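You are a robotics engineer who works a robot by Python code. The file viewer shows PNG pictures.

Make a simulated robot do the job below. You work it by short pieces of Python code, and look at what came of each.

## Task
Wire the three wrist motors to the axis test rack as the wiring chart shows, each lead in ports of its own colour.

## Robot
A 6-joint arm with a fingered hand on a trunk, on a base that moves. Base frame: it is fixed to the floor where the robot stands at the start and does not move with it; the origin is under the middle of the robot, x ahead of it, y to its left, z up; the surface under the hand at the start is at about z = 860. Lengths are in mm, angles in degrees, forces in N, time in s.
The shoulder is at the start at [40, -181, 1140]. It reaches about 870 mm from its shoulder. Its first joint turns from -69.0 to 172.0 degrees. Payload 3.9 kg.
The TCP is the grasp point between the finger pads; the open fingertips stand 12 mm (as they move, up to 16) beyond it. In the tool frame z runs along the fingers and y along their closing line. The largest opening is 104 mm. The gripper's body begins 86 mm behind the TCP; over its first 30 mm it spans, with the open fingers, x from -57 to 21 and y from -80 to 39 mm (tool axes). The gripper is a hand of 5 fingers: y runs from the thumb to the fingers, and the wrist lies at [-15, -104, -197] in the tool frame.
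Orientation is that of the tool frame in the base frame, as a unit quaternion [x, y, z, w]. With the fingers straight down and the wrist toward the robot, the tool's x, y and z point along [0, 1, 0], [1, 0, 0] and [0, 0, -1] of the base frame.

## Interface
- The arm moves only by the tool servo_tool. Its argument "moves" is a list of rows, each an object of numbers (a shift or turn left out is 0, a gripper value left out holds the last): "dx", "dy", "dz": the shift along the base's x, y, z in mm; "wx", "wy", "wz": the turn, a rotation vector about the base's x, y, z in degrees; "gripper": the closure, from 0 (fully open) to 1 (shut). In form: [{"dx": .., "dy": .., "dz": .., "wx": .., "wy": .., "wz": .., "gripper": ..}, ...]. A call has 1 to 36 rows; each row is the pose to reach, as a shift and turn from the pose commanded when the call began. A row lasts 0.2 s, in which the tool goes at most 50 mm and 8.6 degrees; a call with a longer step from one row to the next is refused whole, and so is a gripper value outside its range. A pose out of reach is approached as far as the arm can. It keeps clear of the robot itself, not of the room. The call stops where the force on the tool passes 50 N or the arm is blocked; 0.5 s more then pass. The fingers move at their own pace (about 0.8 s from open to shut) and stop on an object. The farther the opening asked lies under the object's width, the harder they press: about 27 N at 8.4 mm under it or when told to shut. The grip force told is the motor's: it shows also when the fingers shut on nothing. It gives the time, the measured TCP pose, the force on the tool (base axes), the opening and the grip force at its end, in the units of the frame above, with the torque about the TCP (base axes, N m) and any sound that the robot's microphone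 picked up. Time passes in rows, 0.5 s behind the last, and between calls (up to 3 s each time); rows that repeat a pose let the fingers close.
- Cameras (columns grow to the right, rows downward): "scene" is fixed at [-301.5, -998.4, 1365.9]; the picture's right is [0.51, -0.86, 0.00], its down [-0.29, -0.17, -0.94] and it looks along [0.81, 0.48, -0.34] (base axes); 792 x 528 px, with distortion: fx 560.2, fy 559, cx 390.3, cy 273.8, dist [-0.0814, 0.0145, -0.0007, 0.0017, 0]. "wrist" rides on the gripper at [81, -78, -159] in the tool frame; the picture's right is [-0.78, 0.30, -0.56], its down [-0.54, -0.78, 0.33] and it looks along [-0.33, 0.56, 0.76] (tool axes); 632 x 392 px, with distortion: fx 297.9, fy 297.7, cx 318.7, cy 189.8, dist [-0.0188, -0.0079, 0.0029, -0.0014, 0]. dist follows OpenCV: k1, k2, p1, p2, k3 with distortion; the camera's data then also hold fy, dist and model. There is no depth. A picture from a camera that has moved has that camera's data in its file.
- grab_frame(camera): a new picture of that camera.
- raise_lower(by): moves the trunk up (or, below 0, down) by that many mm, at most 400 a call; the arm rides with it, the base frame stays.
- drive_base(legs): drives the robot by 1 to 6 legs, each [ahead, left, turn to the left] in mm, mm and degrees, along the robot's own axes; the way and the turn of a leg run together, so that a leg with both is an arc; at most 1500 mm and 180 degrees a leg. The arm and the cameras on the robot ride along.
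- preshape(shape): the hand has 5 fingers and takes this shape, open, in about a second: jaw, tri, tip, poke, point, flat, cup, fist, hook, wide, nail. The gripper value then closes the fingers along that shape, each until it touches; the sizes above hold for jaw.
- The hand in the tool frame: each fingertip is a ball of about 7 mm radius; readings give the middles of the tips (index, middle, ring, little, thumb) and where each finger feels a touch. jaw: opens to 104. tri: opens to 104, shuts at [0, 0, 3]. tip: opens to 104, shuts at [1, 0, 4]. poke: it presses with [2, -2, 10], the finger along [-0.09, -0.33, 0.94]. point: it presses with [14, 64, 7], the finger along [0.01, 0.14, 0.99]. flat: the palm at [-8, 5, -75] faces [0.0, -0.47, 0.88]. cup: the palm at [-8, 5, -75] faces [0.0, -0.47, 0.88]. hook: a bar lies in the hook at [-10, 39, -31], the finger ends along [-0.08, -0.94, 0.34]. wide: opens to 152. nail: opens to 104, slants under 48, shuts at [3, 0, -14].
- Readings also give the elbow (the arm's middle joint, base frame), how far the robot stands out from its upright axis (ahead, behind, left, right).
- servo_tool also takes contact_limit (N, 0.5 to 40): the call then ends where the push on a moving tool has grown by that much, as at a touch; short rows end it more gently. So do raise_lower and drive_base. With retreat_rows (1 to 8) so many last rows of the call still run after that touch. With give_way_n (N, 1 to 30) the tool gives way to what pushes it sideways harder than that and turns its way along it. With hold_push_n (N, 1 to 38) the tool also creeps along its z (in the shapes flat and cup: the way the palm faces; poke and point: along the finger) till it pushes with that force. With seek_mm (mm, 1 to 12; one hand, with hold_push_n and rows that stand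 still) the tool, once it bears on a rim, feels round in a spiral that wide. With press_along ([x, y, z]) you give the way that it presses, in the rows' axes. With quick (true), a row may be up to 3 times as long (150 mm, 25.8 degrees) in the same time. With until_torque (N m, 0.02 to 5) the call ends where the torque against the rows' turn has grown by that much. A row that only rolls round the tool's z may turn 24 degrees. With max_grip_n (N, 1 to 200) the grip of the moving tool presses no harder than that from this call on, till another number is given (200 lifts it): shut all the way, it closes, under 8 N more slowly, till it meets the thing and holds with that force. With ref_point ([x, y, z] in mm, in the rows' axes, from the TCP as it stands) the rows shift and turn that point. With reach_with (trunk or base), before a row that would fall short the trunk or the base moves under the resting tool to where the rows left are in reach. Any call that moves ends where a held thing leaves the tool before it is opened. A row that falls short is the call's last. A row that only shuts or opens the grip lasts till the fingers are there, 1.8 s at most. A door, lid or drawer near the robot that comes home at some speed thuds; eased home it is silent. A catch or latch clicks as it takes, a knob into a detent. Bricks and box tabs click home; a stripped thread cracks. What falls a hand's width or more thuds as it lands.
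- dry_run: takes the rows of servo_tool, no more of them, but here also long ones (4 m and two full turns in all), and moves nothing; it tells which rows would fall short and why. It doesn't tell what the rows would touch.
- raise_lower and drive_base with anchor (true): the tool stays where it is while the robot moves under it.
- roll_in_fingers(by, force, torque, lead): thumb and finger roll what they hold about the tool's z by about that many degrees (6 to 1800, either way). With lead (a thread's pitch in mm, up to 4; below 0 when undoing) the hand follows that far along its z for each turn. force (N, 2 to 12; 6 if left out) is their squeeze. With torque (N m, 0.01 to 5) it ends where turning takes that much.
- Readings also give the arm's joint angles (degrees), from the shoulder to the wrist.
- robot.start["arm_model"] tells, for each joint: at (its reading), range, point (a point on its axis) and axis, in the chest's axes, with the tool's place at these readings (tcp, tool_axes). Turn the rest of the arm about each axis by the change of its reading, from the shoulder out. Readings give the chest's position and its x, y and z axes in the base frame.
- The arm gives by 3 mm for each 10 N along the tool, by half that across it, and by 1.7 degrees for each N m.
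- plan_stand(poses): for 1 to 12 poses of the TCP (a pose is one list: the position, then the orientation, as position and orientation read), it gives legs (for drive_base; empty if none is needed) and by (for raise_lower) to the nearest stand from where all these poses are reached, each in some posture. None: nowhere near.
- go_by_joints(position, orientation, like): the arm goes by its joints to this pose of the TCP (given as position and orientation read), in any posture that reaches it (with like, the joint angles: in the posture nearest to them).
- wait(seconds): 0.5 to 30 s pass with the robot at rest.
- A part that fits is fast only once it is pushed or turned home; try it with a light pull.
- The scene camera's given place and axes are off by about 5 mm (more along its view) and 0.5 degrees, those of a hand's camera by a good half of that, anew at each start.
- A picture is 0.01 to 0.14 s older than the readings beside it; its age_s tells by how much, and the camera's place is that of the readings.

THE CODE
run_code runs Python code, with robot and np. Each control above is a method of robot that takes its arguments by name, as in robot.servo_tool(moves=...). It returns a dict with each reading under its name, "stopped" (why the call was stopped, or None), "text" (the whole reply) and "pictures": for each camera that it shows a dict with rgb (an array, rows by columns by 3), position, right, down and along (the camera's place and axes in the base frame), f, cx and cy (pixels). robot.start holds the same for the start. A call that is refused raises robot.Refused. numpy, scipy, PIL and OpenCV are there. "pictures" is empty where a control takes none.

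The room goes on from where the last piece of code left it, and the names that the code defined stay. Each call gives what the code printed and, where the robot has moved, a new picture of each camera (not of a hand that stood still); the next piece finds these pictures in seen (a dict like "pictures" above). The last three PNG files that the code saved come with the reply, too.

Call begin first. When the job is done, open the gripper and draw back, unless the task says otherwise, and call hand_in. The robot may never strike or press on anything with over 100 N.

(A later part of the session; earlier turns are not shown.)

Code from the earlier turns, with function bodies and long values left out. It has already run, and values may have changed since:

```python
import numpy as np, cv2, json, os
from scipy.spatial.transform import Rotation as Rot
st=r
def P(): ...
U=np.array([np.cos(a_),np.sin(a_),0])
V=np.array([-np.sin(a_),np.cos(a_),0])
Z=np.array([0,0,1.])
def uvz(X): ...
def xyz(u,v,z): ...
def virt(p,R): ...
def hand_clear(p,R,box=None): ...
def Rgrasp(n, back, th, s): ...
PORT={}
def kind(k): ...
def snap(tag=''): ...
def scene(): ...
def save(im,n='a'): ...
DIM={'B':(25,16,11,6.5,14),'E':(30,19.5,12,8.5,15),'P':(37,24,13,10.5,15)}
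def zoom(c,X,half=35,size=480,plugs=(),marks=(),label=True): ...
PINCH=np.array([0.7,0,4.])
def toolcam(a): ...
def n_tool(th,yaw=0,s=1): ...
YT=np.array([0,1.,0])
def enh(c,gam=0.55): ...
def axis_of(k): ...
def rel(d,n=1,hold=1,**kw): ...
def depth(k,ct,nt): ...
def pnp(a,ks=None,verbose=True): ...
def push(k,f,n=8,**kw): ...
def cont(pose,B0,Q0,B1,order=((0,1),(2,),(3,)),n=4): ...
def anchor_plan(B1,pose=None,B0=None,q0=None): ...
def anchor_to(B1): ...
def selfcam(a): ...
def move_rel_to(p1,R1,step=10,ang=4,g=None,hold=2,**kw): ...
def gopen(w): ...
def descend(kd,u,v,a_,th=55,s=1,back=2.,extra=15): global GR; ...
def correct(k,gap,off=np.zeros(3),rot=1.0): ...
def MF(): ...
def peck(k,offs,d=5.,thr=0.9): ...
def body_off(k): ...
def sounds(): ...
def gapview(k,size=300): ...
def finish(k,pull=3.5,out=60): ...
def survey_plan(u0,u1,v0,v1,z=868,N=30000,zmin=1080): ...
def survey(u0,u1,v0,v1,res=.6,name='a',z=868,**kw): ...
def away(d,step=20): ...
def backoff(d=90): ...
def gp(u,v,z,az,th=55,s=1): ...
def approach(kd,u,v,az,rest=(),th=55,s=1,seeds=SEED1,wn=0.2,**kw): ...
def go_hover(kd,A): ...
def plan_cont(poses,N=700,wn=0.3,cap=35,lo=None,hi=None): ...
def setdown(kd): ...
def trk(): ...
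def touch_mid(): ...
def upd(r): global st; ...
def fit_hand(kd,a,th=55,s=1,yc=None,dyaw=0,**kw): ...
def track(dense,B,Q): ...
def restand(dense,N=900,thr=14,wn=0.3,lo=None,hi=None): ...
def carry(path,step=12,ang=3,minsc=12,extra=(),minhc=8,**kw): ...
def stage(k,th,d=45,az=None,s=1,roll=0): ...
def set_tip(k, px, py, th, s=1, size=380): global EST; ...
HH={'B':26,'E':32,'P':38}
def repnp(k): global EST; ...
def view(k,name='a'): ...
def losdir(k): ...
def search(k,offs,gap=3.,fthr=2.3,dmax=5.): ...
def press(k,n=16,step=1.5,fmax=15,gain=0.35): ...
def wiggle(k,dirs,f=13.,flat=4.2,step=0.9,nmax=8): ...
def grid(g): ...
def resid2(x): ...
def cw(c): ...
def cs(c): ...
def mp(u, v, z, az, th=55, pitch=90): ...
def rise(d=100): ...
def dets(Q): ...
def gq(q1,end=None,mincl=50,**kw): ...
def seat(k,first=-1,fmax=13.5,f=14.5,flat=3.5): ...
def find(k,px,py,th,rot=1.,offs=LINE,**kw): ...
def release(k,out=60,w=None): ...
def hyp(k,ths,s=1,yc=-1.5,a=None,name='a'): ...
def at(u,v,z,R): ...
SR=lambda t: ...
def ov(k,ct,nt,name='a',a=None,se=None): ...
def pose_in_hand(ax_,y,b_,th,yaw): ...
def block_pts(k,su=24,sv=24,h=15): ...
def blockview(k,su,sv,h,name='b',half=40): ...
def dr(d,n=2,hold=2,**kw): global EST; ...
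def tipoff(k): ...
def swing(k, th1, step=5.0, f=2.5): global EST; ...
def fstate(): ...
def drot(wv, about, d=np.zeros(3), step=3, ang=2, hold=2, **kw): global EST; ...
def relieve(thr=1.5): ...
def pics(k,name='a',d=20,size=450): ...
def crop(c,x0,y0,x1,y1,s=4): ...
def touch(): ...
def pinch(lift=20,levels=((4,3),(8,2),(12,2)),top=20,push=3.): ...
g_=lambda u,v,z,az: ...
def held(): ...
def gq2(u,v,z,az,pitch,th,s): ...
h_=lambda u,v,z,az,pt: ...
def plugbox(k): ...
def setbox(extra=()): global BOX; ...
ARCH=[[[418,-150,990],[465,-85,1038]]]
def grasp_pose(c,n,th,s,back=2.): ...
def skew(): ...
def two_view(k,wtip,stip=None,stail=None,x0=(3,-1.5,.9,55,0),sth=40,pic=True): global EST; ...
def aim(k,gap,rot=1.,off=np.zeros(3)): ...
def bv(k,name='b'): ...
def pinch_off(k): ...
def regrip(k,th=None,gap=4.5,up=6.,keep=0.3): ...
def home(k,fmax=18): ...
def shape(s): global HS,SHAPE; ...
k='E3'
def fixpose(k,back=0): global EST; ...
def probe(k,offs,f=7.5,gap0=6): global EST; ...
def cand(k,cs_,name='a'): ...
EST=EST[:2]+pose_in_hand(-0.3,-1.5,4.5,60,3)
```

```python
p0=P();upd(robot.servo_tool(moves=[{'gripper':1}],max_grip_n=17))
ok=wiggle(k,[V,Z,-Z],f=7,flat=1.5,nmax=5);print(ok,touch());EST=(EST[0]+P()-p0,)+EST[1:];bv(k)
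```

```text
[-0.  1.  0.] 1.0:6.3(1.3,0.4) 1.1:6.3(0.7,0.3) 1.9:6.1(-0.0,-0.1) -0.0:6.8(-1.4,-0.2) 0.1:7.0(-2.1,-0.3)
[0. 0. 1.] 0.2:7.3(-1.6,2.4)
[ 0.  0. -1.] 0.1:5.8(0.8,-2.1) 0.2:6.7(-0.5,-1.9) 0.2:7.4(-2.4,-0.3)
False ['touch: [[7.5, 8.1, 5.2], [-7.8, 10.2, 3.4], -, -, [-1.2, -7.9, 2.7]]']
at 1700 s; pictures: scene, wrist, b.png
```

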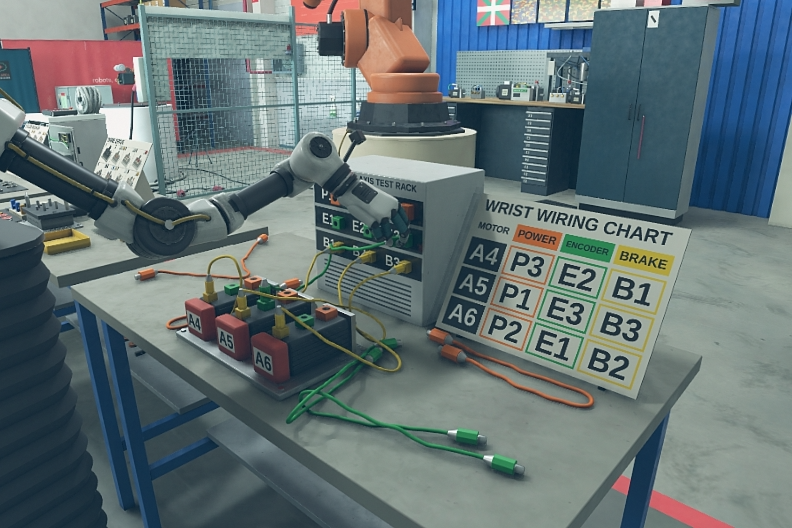

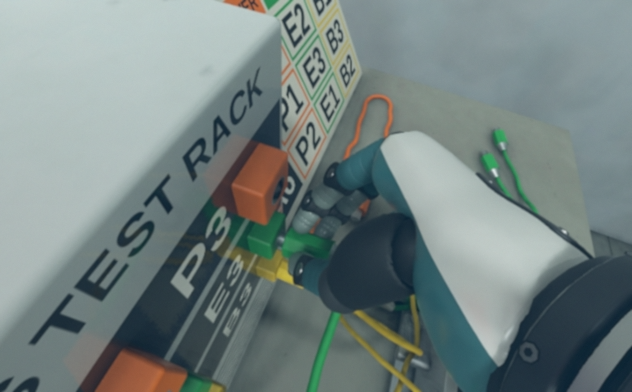

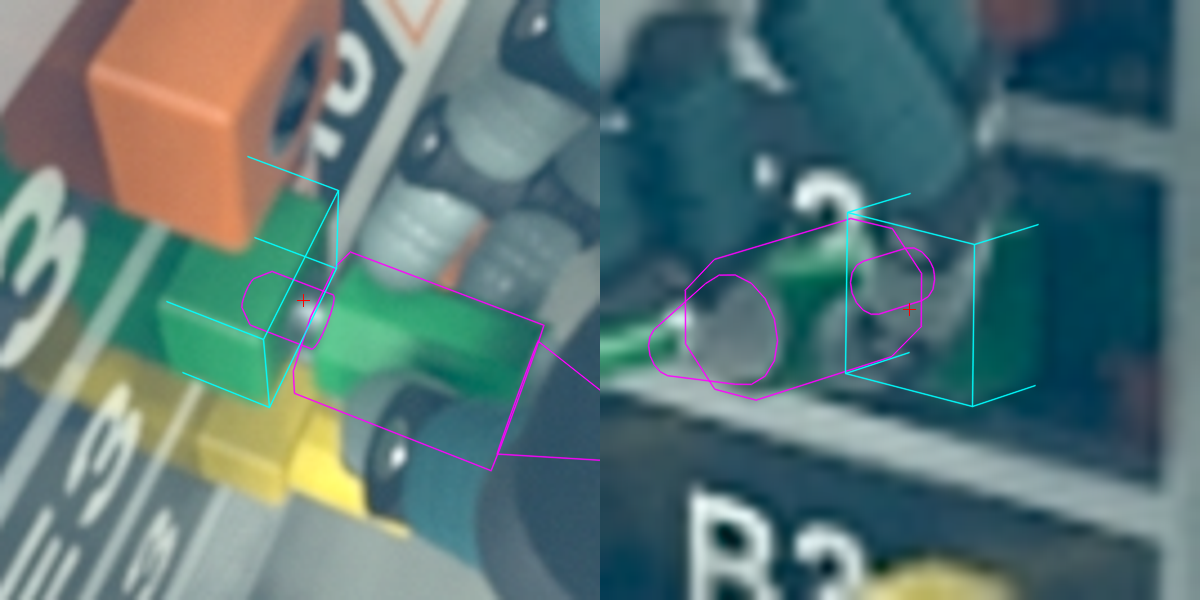

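```python
p0=P();upd(robot.servo_tool(moves=[{'gripper':1}],max_grip_n=200))
ok=press(k,10,step=1.3,fmax=15,gain=.3);print(ok,touch());EST=(EST[0]+P()-p0,)+EST[1:]
if ok: finish(k);setbox(ARCH)
else: bv(k)
```

```text
0.8:10.5(-0.5,1.5) 0.9:11.3(-0.2,2.2) 3.2:13.1(0.0,1.6) 3.2:15.6(0.4,0.0)
False ['touch: [[7.1, 6.9, 4.9], [-8.3, 10.6, 2.7], -, -, [-0.7, -8.4, 2.6]]']
at 1704 s; pictures: scene, wrist, b.png
```

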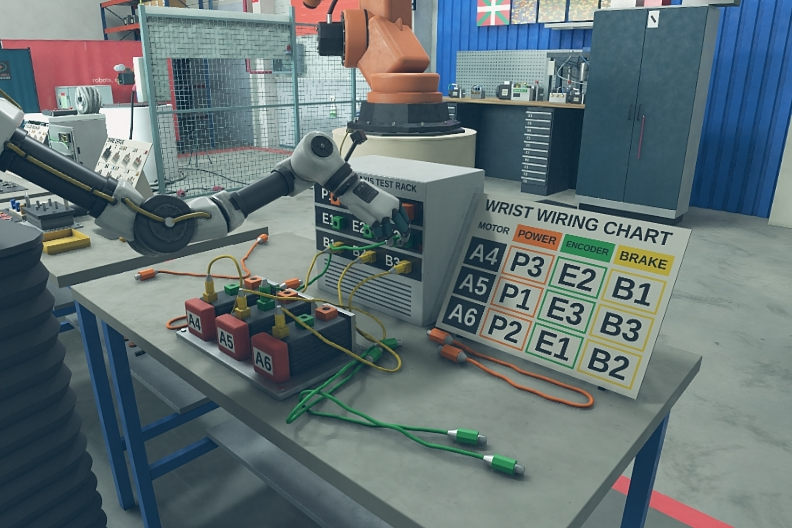

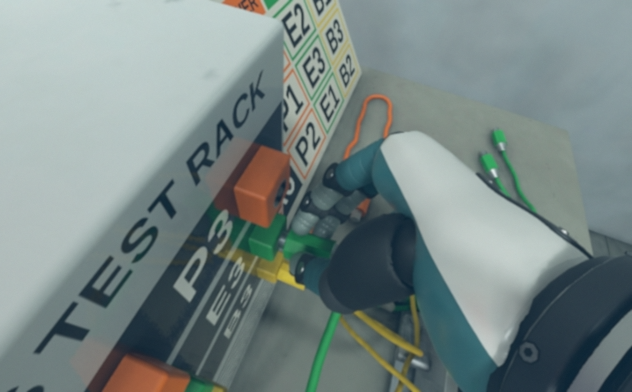

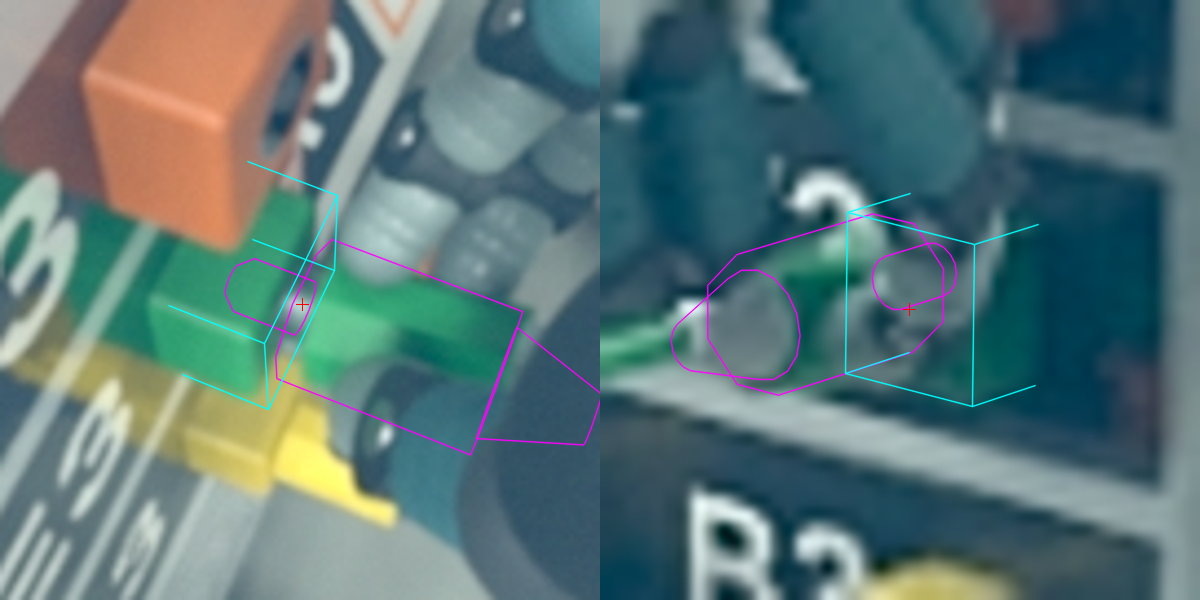

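```python
p0=P();ok=wiggle(k,[-Z,V,Z,-V],f=16.5,flat=3,nmax=4);print(ok,touch());EST=(EST[0]+P()-p0,)+EST[1:]
if ok: rel(axis_of(k)*1.0,1,hold=1);finish(k);setbox(ARCH)
else: bv(k)
```

```text
[ 0.  0. -1.] 2.3:15.7(-2.5,1.6) 2.3:13.2(-4.1,0.2)
Traceback (most recent call last):
  File "code195", line 2, in <module>
    p0=P();ok=wiggle(k,[-Z,V,Z,-V],f=16.5,flat=3,nmax=4);print(ok,touch());EST=(EST[0]+P()-p0,)+EST[1:]
              ~~~~~~^^^^^^^^^^^^^^^^^^^^^^^^^^^^^^^^^^^^
  File "code95", line 8, in wiggle
    rel(e*step+ax*float(np.clip((f+F@ax)*0.5,-1.5,1.5))+e2*0.3*np.sign(f2)*max(0,abs(f2)-.6),1,hold=2);F=np.array(st['mean force'])
                                                                                                                  ~~^^^^^^^^^^^^^^
KeyError: 'mean force'
at 1708 s; pictures: scene, wrist
```

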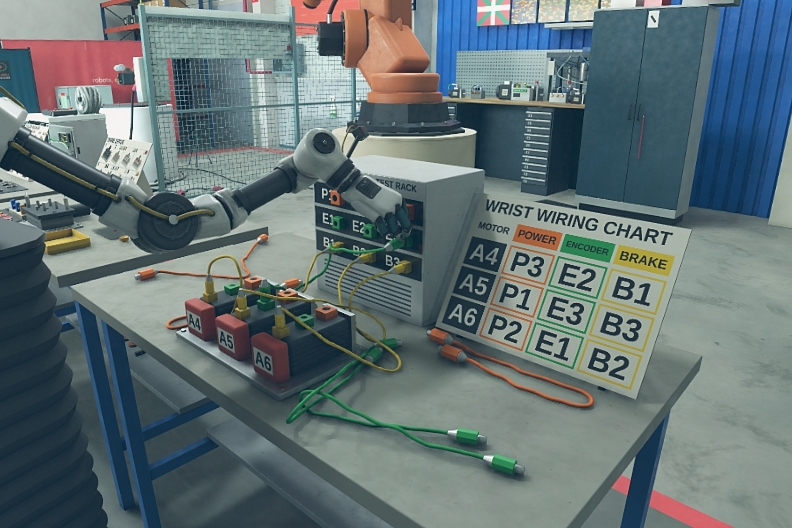

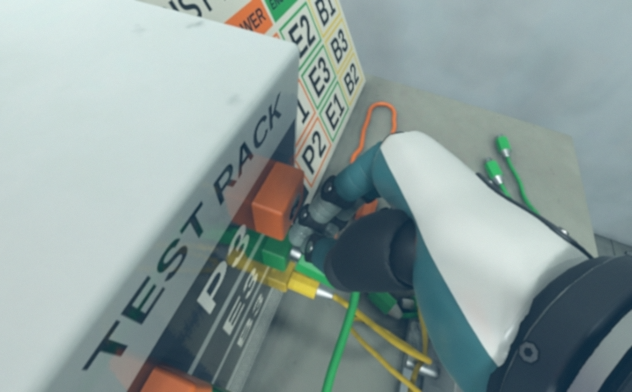

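```python
print(st['text']);EST=(EST[0]+P()-p0,)+EST[1:];print(uvz(P()-p0),'pinch',uvz(pinch_off(k)));pics(k,size=600)
```

```text
clock: 1707.5
position: [636.2, -466.7, 1066.2]
orientation: [0.962, -0.074, 0.262, 0.027]
force: [-1.6, -0.9, 4.1]
wrist_torque: [-0.03, -0.01, 0.01]
grip_width: 0.0
grasp_force: 25.6
shape: tri
fingertips: [[8.1, 2.9, 3.9], [-10.0, 9.9, 3.3], [-25.5, -6.8, -56.8], [-35.6, -8.4, -63.6], [-1.4, 2.2, 0.7]]
joint angles: [42.3, 24.7, 0.0, 62.0, -18.5, -76.5, 96.1]
elbow: [272.1, -221.3, 1137.1]
joints allow a turn about the tool's z of: [40.0, -150.0]
trunk travel left (down, up): [-442.0, 15.0]
robot x, y, heading: [44.2, 101.4, -0.4]
stands out: [621.0, 307.0, 284.0, 608.0]
chest position: [9.1, 95.4, 1338.1]
chest axes: [[1.0, -0.0077, -0.002], [0.0077, 1.0, 0.0032], [0.002, -0.0032, 1.0]]
stopped in row 2: the held thing left the tool; the commanded pose is now the measured one
[ 7.6 -0.9  7.8] pinch [-11.1  -4.4  16.6]
at 1708 s; pictures: a.png
```

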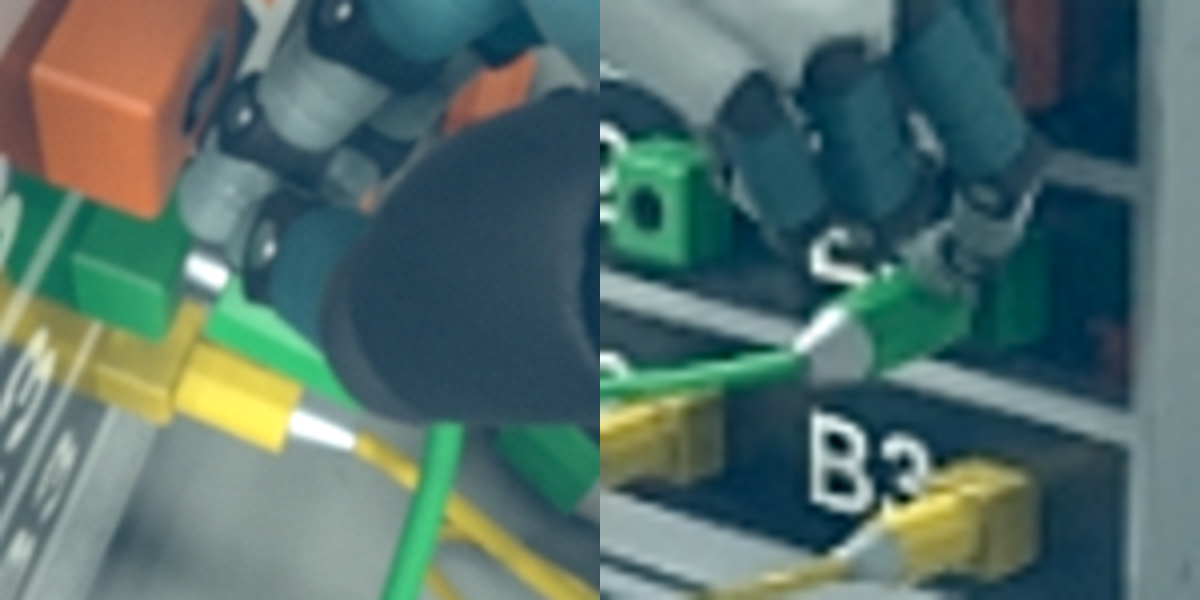

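```python
dr(8*Z-3*U,2,hold=0);dr(20*Z-25*U,3,hold=1);print(MF(),sounds())
shape('tip');upd(robot.servo_tool(moves=[{'gripper':gopen(38)}]*2));print(sounds())
fixpose(k);pics(k,size=600)
```

```text
[ 0.  -0.7 -0.5] []
[]
pnp ['P3'] shift uvz [-0.8 -0.5  0. ] [0.01, -0.01, -0.02] res 0.1
no fix
at 1714 s; pictures: scene, wrist, a.png
```

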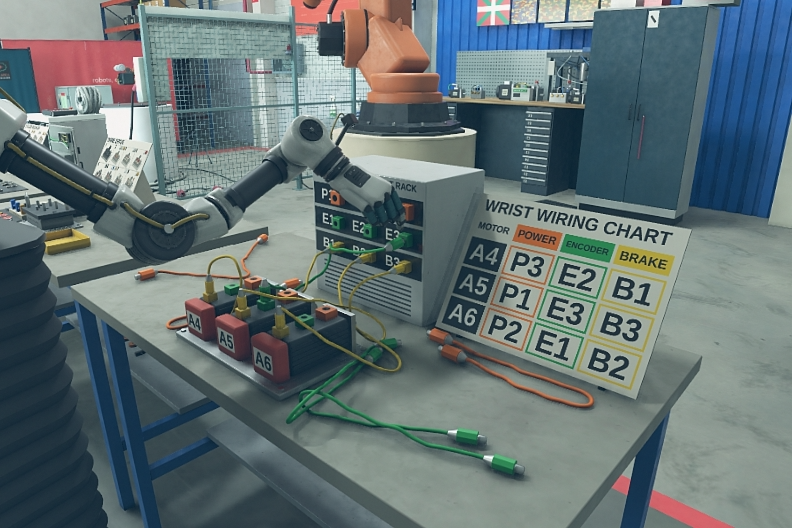

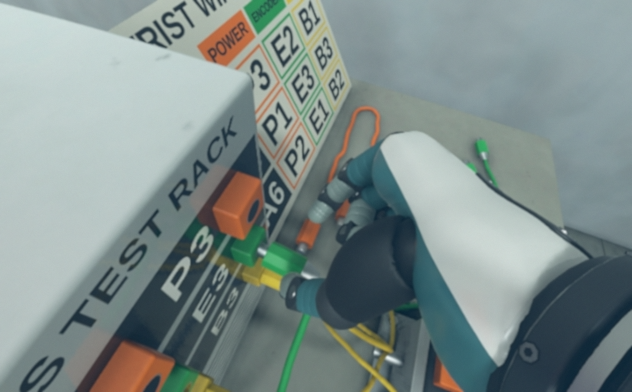

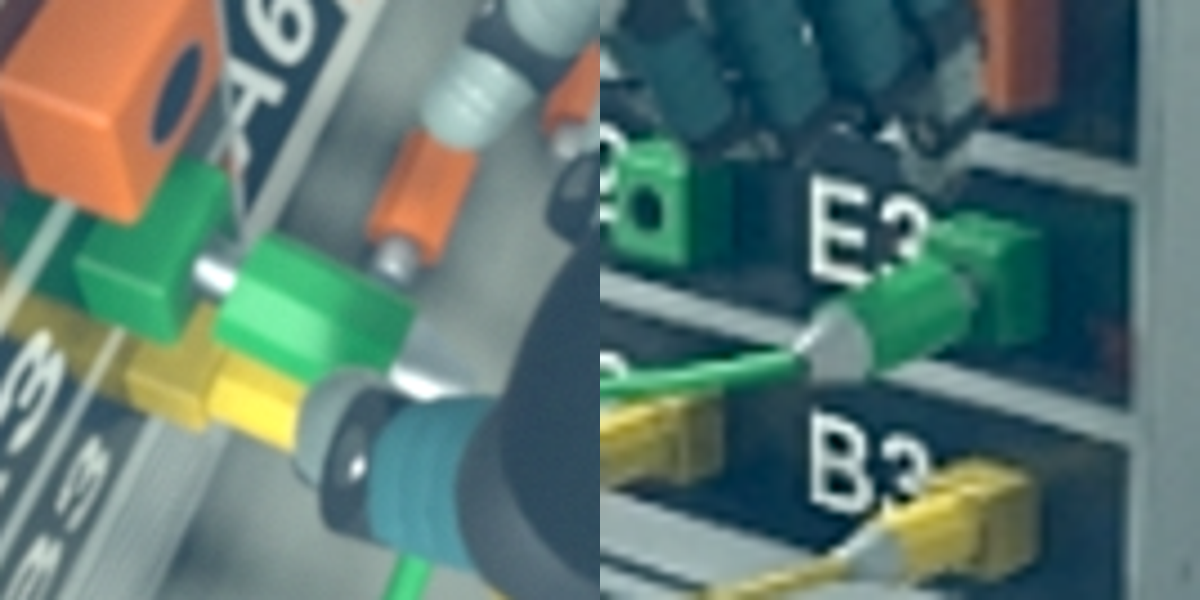

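```python
def sock_pose(k,gap,droop,side):
    ax=axis_of(k);L=DIM[kind(k)][0]
    t=-ax-Z*np.tan(np.radians(droop))+V*np.tan(np.radians(side));t/=np.linalg.norm(t)
    return PORT[k]+ax*1.5+t*(1.5+gap+L/2),-t
def sockview(k,cs_,name='a'):
    a=snap();p,R=EST[:2];cv=enh(dict(virt(p,R),rgb=a['rgb']),.7);se=enh(scene(),.7);kd=kind(k);m=PORT[k]-axis_of(k)*22;out=[]
    for x in cs_:
        c,n=sock_pose(k,*x);out.append(np.vstack([zoom(cv,m,45,400,[(kd,c,n,V)],marks=[PORT[k]]),zoom(se,m,55,400,[(kd,c,n,V)],marks=[PORT[k]])]))
    save(np.hstack(out),name)
a=snap();p,R,ob=pnp(a,ks=['P3','P2','E2']);print(uvz(p-EST[0]));EST=(p,R)+EST[2:]
sockview(k,[(7,6,0),(7,10,2),(7,14,4)])
```

```text
pnp ['P3'] shift uvz [-0.8 -0.5  0. ] [0.01, -0.01, -0.02] res 0.1
[ 0.5  0.8 -4.8]
at 1714 s; pictures: a.png
```

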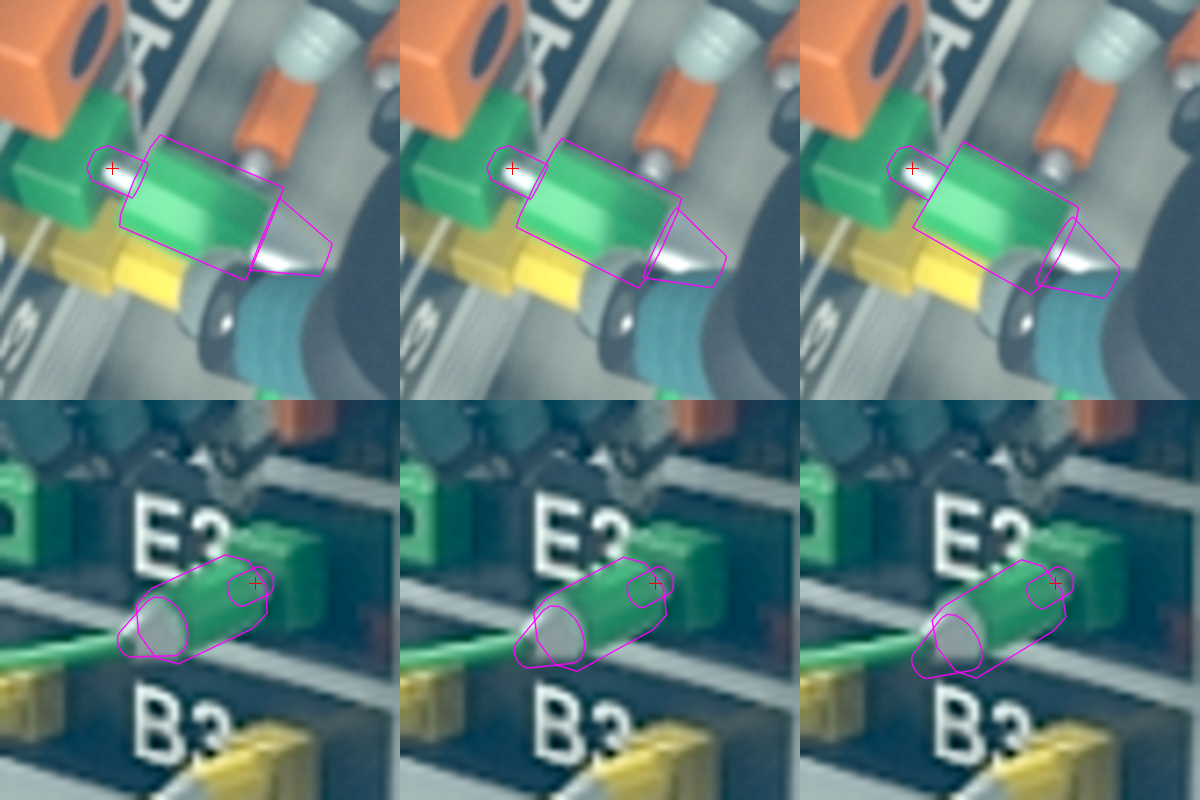

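```python
c,n=sock_pose(k,7.5,8,2);ax=axis_of(k);p,R=EST[:2];R1=Rgrasp(ax,Z,56,1);m=np.array([.5,-.5,3.6]);tgt=c-3*n-0.7*Z
print(hand_clear(tgt-R1@m,R1));upd(robot.servo_tool(moves=[{'gripper':gopen(34)}]))
drot(np.degrees(Rot.from_matrix(R1@R.T).as_rotvec()),p+R@m,tgt+22*Z-(p+R@m),step=6,hold=0);dr(-22*Z,5,contact_limit=3);print(MF(),st['stopped'],'pinch',uvz(pinch_off(k)))
for f,nn in((3,4),(8,2),(14,2)):
    upd(robot.servo_tool(moves=[{'gripper':1}]*nn,max_grip_n=f));print(f,st['grip_width'],MF(),*skew(),touch())
o=pinch_off(k);dr(-(o-ax*(o@ax))*.8,3);print(MF())
EST=EST[:2]+pose_in_hand(3,-.5,0,56,0)
p0=P();press(k,8,step=1.3,fmax=6);EST=(EST[0]+P()-p0,)+EST[1:];print(touch(),uvz(pinch_off(k)));pics(k,size=600)
```

```text
(np.float64(26.159723651837112), 0)
[ 0.3  0.1 -0.2] None pinch [-26.2   0.9  -4.4]
3 12.9 [ 0.  -0.   0.1] [-0.1 30.4  2.3] [-0.6  1.   3.6] ['touch: [[1.3, 10.9, 4.2], -, -, -, [-0.3, -8.6, 3.6]]']
8 15.8 [-0.8  0.2  0.3] [ 1.8 29.6  2.3] [0.3 0.6 3.6] ['touch: [[1.1, 11.1, 3.2], -, -, -, [0.5, -8.9, 3.1]]']
14 14.7 [-1.1  0.2  0.1] [ 0.  29.5  1.6] [0.5 0.3 3.4] ['touch: [[1.1, 10.8, 2.5], -, -, -, [-0.5, -9.3, 3.3]]']
[-0.  -0.1 -1.2]
0.5:2.0(-0.5,-1.4) -0.4:3.5(-0.7,-1.1) 0.1:5.6(-0.2,-0.8) 1.1:6.5(-0.1,-0.8)
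['touch: [[1.3, 10.9, 3.6], -, -, -, [-1.2, -8.4, 3.0]]'] [-25.7  -1.2  -1.1]
at 1726 s; pictures: scene, wrist, a.png
```

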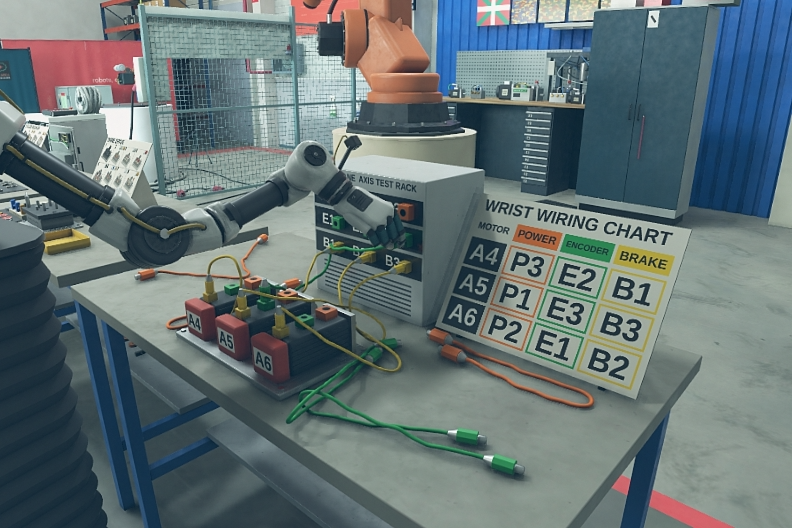

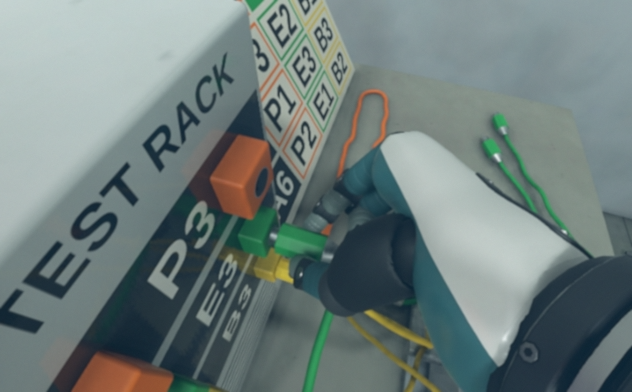

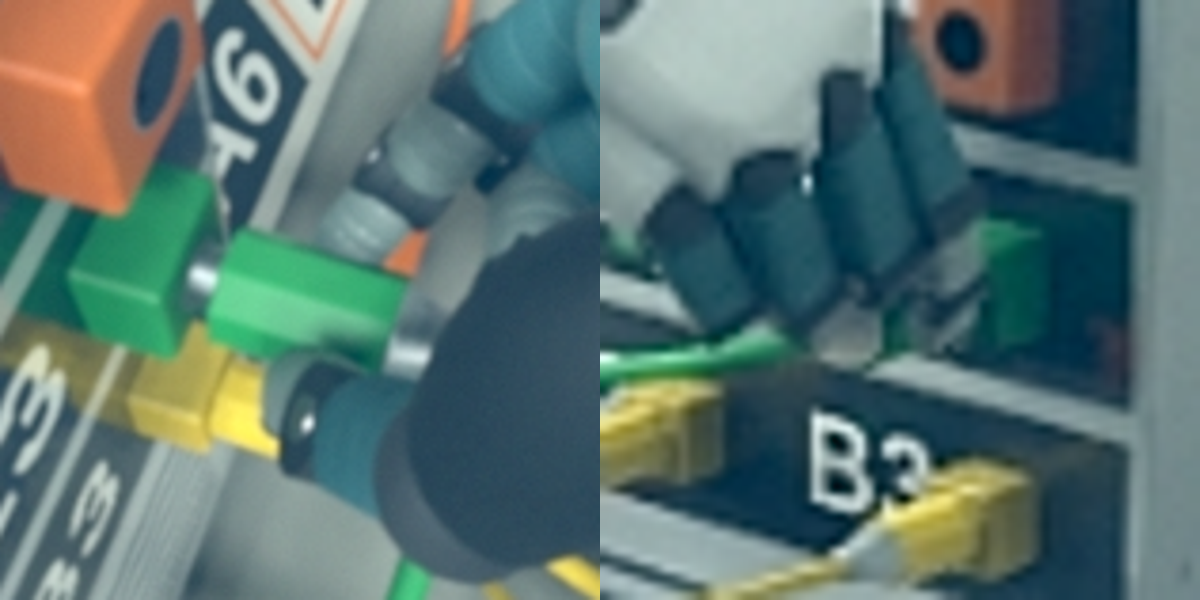

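```python
def MFv(): return np.array(st.get('mean force',st['force']))
def wiggle(k,dirs,f=13.,flat=4.2,step=0.9,nmax=8):
    ax=axis_of(k);p0=P()
    for e in dirs:
        e=np.array(e,float);e-=ax*(e@ax);e/=np.linalg.norm(e);e2=np.cross(ax,e);log=[]
        for i in range(nmax):
            F=MFv();f2=F@e2
            rel(e*step+ax*float(np.clip((f+F@ax)*0.5,-1.5,1.5))+e2*0.3*np.sign(f2)*max(0,abs(f2)-.6),1,hold=2);F=MFv()
            log.append('%.1f:%.1f(%.1f,%.1f)'%((P()-p0)@ax,-F@ax,F@e,F@e2))
            if 'snap' in str(sounds()): print(uvz(e),' '.join(log),sounds());return True
            if st['stopped']: print(' '.join(log),st['stopped']);return False
            if F@e<-flat:break
        print(uvz(e),' '.join(log))
    return False
def track_(fn):
    global EST
    p0=P();r=fn();EST=(EST[0]+P()-p0,)+EST[1:];return r
upd(robot.servo_tool(moves=[{'gripper':1}],max_grip_n=18))
ok=track_(lambda:wiggle(k,[Z,V,-Z,-V],f=7.5,flat=2.5,nmax=4));print(touch(),uvz(pinch_off(k)));pics(k,size=600)
```

```text
[0. 0. 1.] 0.3:6.7(-0.9,-0.2) 0.6:7.3(-1.2,0.2) 0.6:7.6(-2.0,0.6) 0.7:8.0(-2.6,0.1)
[0. 1. 0.] 0.7:6.9(-1.4,-1.8) 0.7:6.5(-1.7,-1.7) 0.0:7.0(-3.0,-1.8)
[ 0.  0. -1.] 0.1:8.2(0.8,-1.8) 0.1:7.6(0.6,-1.4) 1.7:8.7(0.8,-0.8) 0.9:7.3(-0.2,-0.7)
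[-0. -1.  0.] 0.9:6.8(-0.3,-0.1) 1.0:7.7(-1.0,0.8) 0.8:7.9(-2.2,1.0) 0.8:7.5(-2.4,0.5)
['touch: [[0.8, 10.3, 2.3], -, -, -, [-0.6, -10.5, 2.2]]'] [-23.9  -0.4  -2.6]
at 1737 s; pictures: scene, wrist, a.png
```

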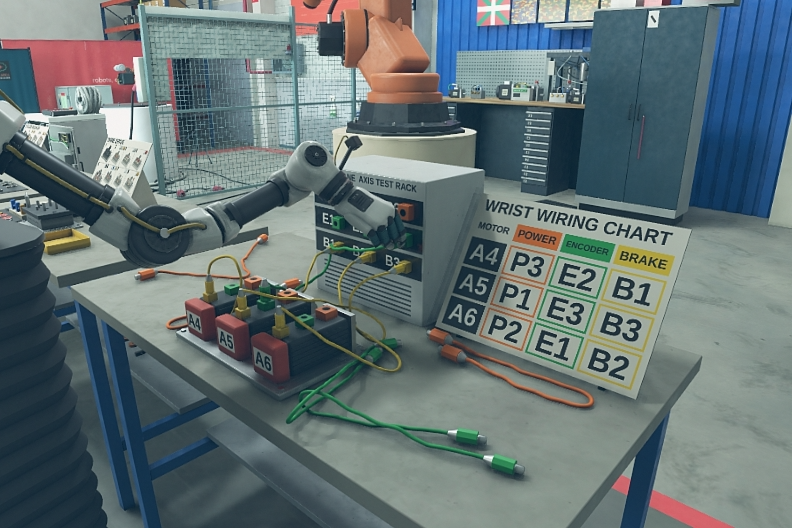

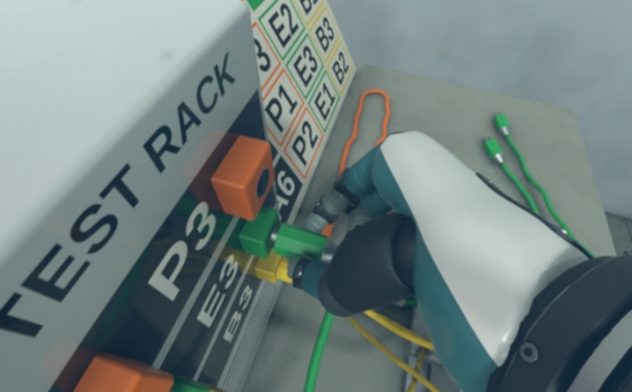

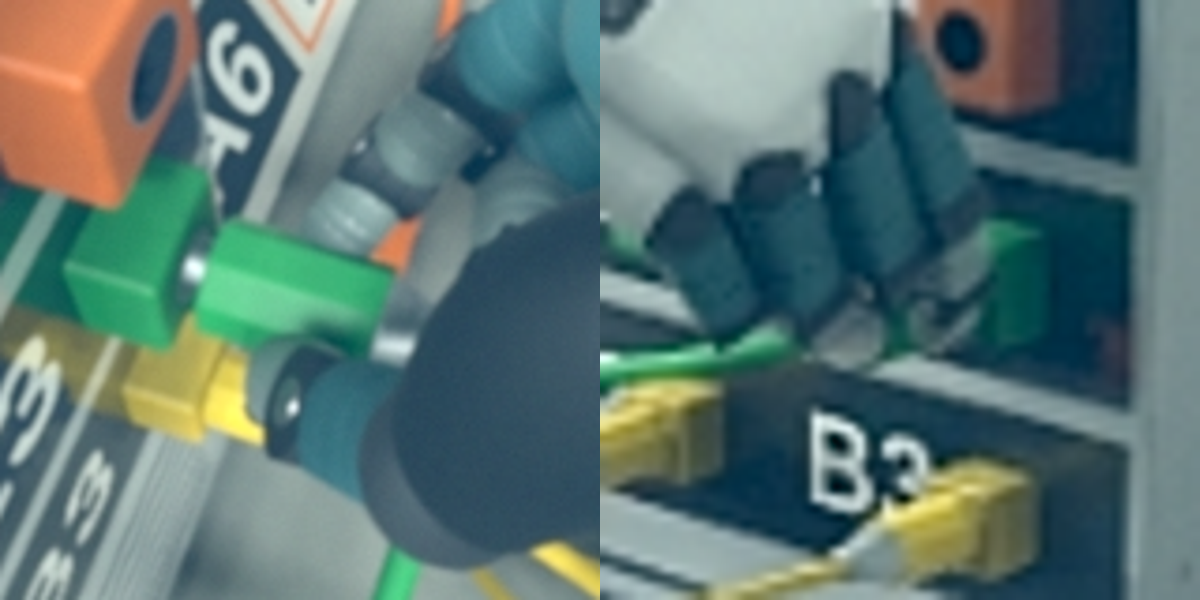

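```python
regrip(k,th=56,gap=4.5,up=5.5,keep=0.8)
```

```text
pinch rel port [-27.3   1.3  -2.3]
[ 0.   0.2 -0.2] []
clear (np.float64(31.385636045147976), 0)
[ 0.   0.2 -0.1] None
4 17.9 3.7 [-0.4  0.4  0. ] [ 0.1 28.9  1.1] [-0.4  0.1  4. ]
8 14.6 3.5 [-1.1  0.3  0.1] [ 0.3 29.5  0.9] [-0.4 -0.2  4. ]
at 1745 s; pictures: scene, wrist, a.png
```

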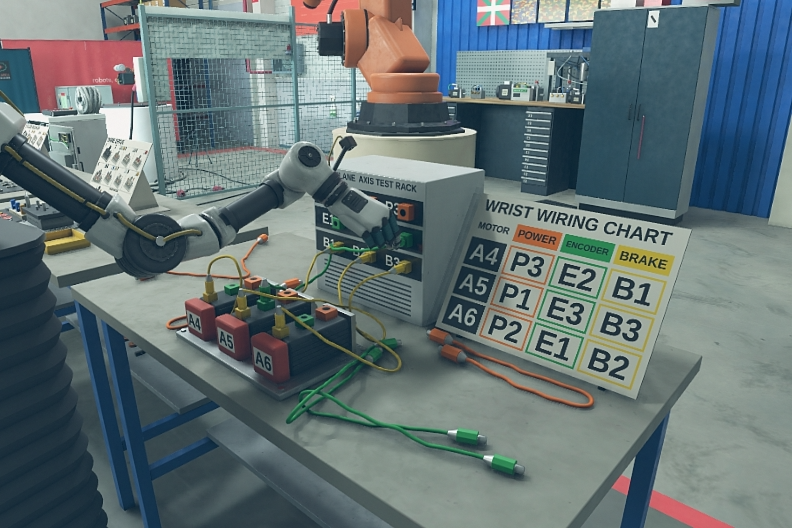

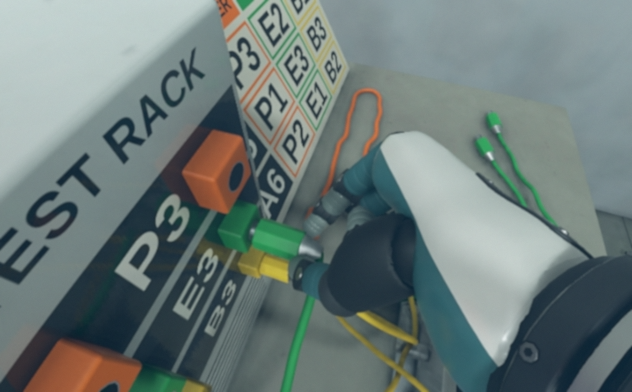

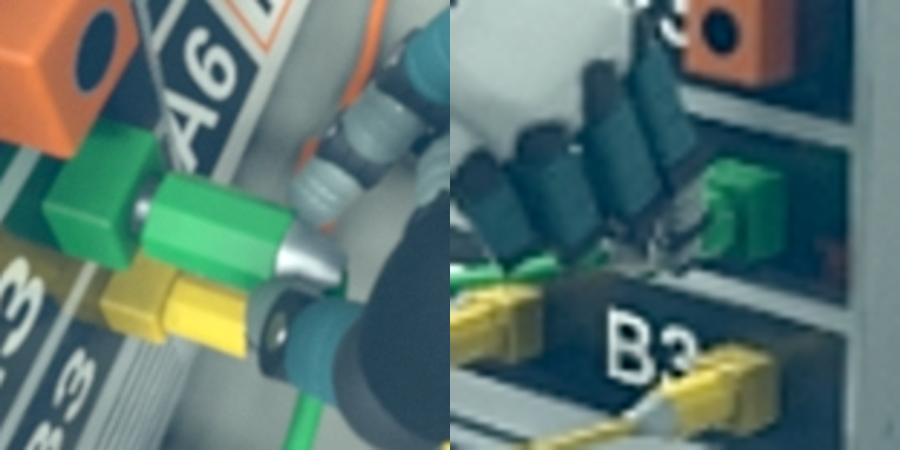

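```python
dr(-ax*2,1,hold=1);upd(robot.servo_tool(moves=[{'gripper':1}]*3,max_grip_n=8));print(*skew(),touch())
home(k,fmax=17)
```

```text
[ 1.2 28.3  1. ] [0.8 0.2 3.8] ['touch: [[4.9, 10.1, 5.0], -, -, -, [2.2, -8.9, 5.3]]']
[-2.   0.5  0.4] [ 0.8 22.8  1.8] [0.  0.3 3.8]
0.4:3.9(-0.1,0.5) 1.3:6.6(-0.2,0.4) 1.3:9.1(-0.4,-0.4) 1.6:10.6(-0.8,0.4) 2.5:11.5(-0.5,0.2) 2.9:14.5(-0.4,0.6) 3.5:17.3(-0.7,0.4)
[ 2.4 25.2  1.5] [-0.2  1.   2.6] ['touch: [[2.5, 11.1, 4.6], -, -, -, [-0.3, -8.3, 5.1]]']
at 1753 s; pictures: scene, wrist, a.png
```

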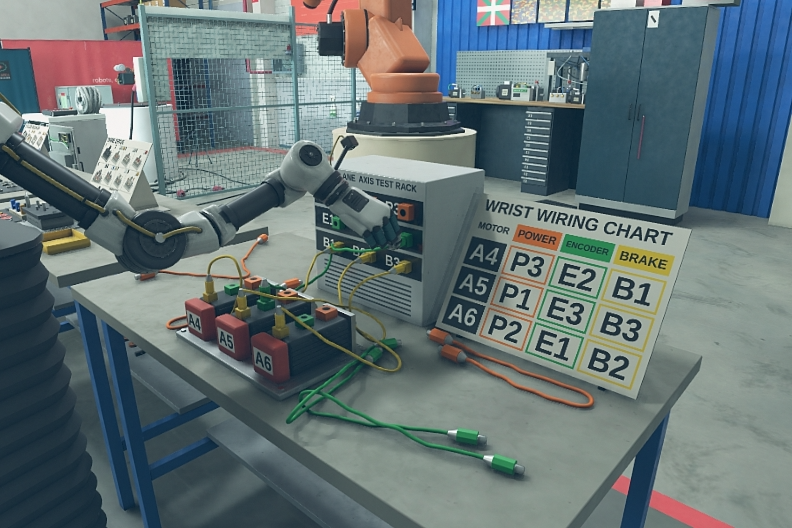

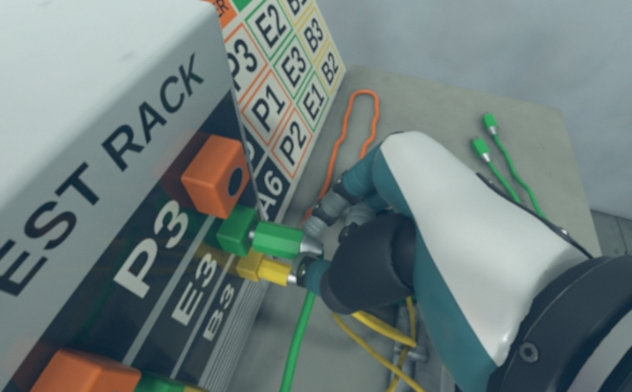

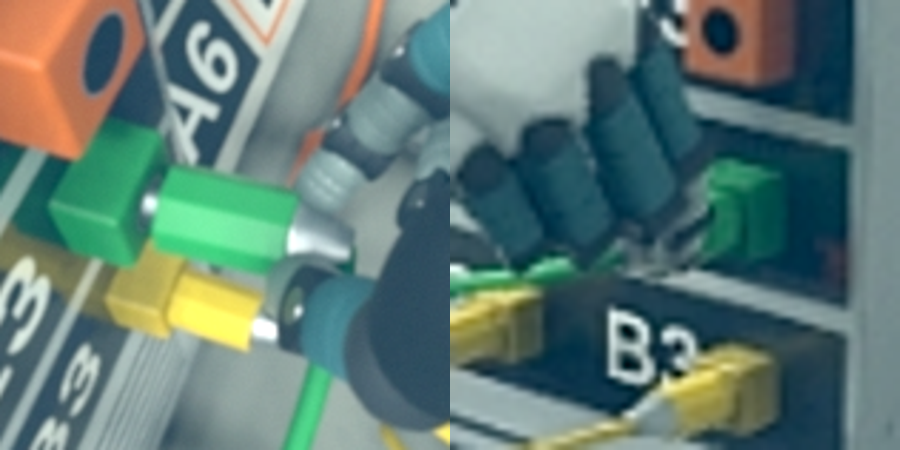

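```python
ok=track_(lambda:wiggle(k,[V,-Z,Z],f=16,flat=3.5,nmax=6));print(ok,touch(),*skew())
if ok: release(k);setbox(ARCH)
else: pics(k)
```

```text
[0. 1. 0.] -0.0:17.8(-1.0,0.4) 0.6:15.3(-2.4,0.5) 1.5:12.1(-2.3,0.5) ['heard: snap']
True ['touch: [[3.1, 10.3, 6.0], -, -, -, [0.3, -6.6, 4.7]]'] [ 2.1 24.5  1.1] [-0.1  1.3  2.8]
[-0.5 -0.2  0.4] []
p [576.0, -452.5, 1099.7] F [-0.17, -0.54, 0.24] T [-0.02, -0.03, 0.0] w 37.5 gf 0.1 q [30.0, 30.1, 0.0, 86.6, -12.9, -89.5, 100.5]
at 1763 s; pictures: scene, wrist, a.png
```

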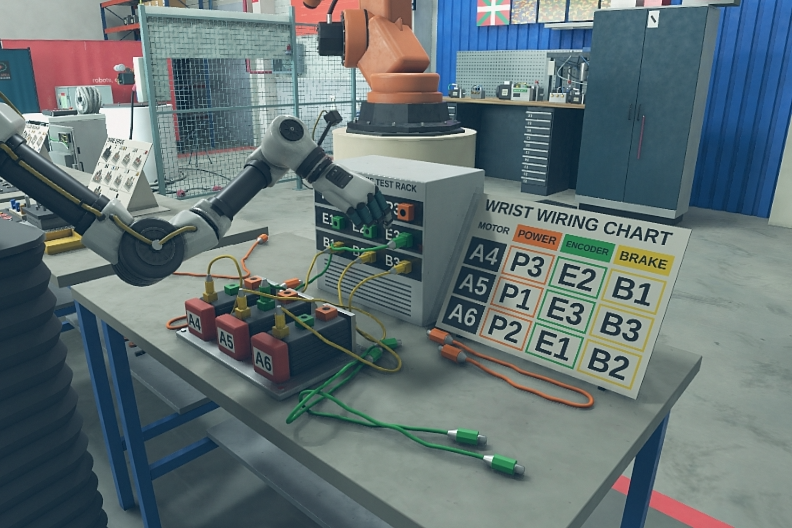

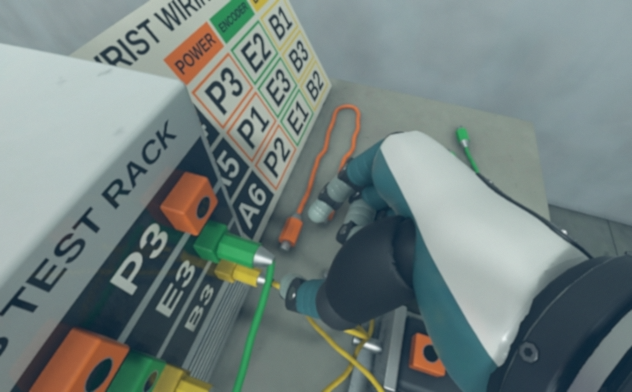

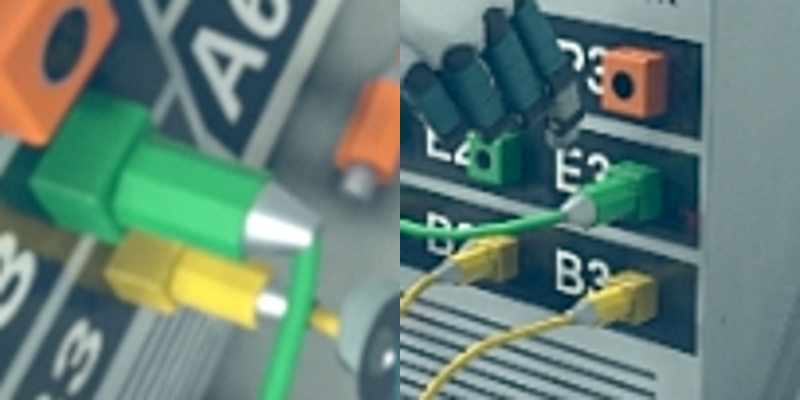

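```python
rel(-U*60+Z*40,4,hold=1);rise(60)
a=survey(340,740,-790,-340,res=.6,zmin=1150);SV=a
save(zoom(enh(a,.7),xyz(520,-430,880),190,800),'b');save(zoom(enh(scene(),.7),xyz(520,-450,880),170,800),'c')
```

```text
path score 7.3 endq [  28.5   42.2    0.   105.8   -0.2 -107.7  100.8] hand clear [137.   0.]
survey [  -0.4  177.   -24.   196.4   49.1   36.6    0.    74.7   27.3 -102.6   78.3] [ 319.8 -502.1 1149.5] 1.0
repose clear 121 ['D', 'H', 'J']
  q err 0.7
p [214.3, -556.3, 1150.6] F [0.17, 0.1, 0.01] T [0.0, 0.0, 0.02] w 37.5 gf 0.0 q [48.8, 36.2, 0.0, 77.0, 26.8, -104.2, 79.4] 
base [ -3.9 172.3 -23.6 195.6]
at 1773 s; pictures: scene, wrist, a.png, b.png, c.png
```

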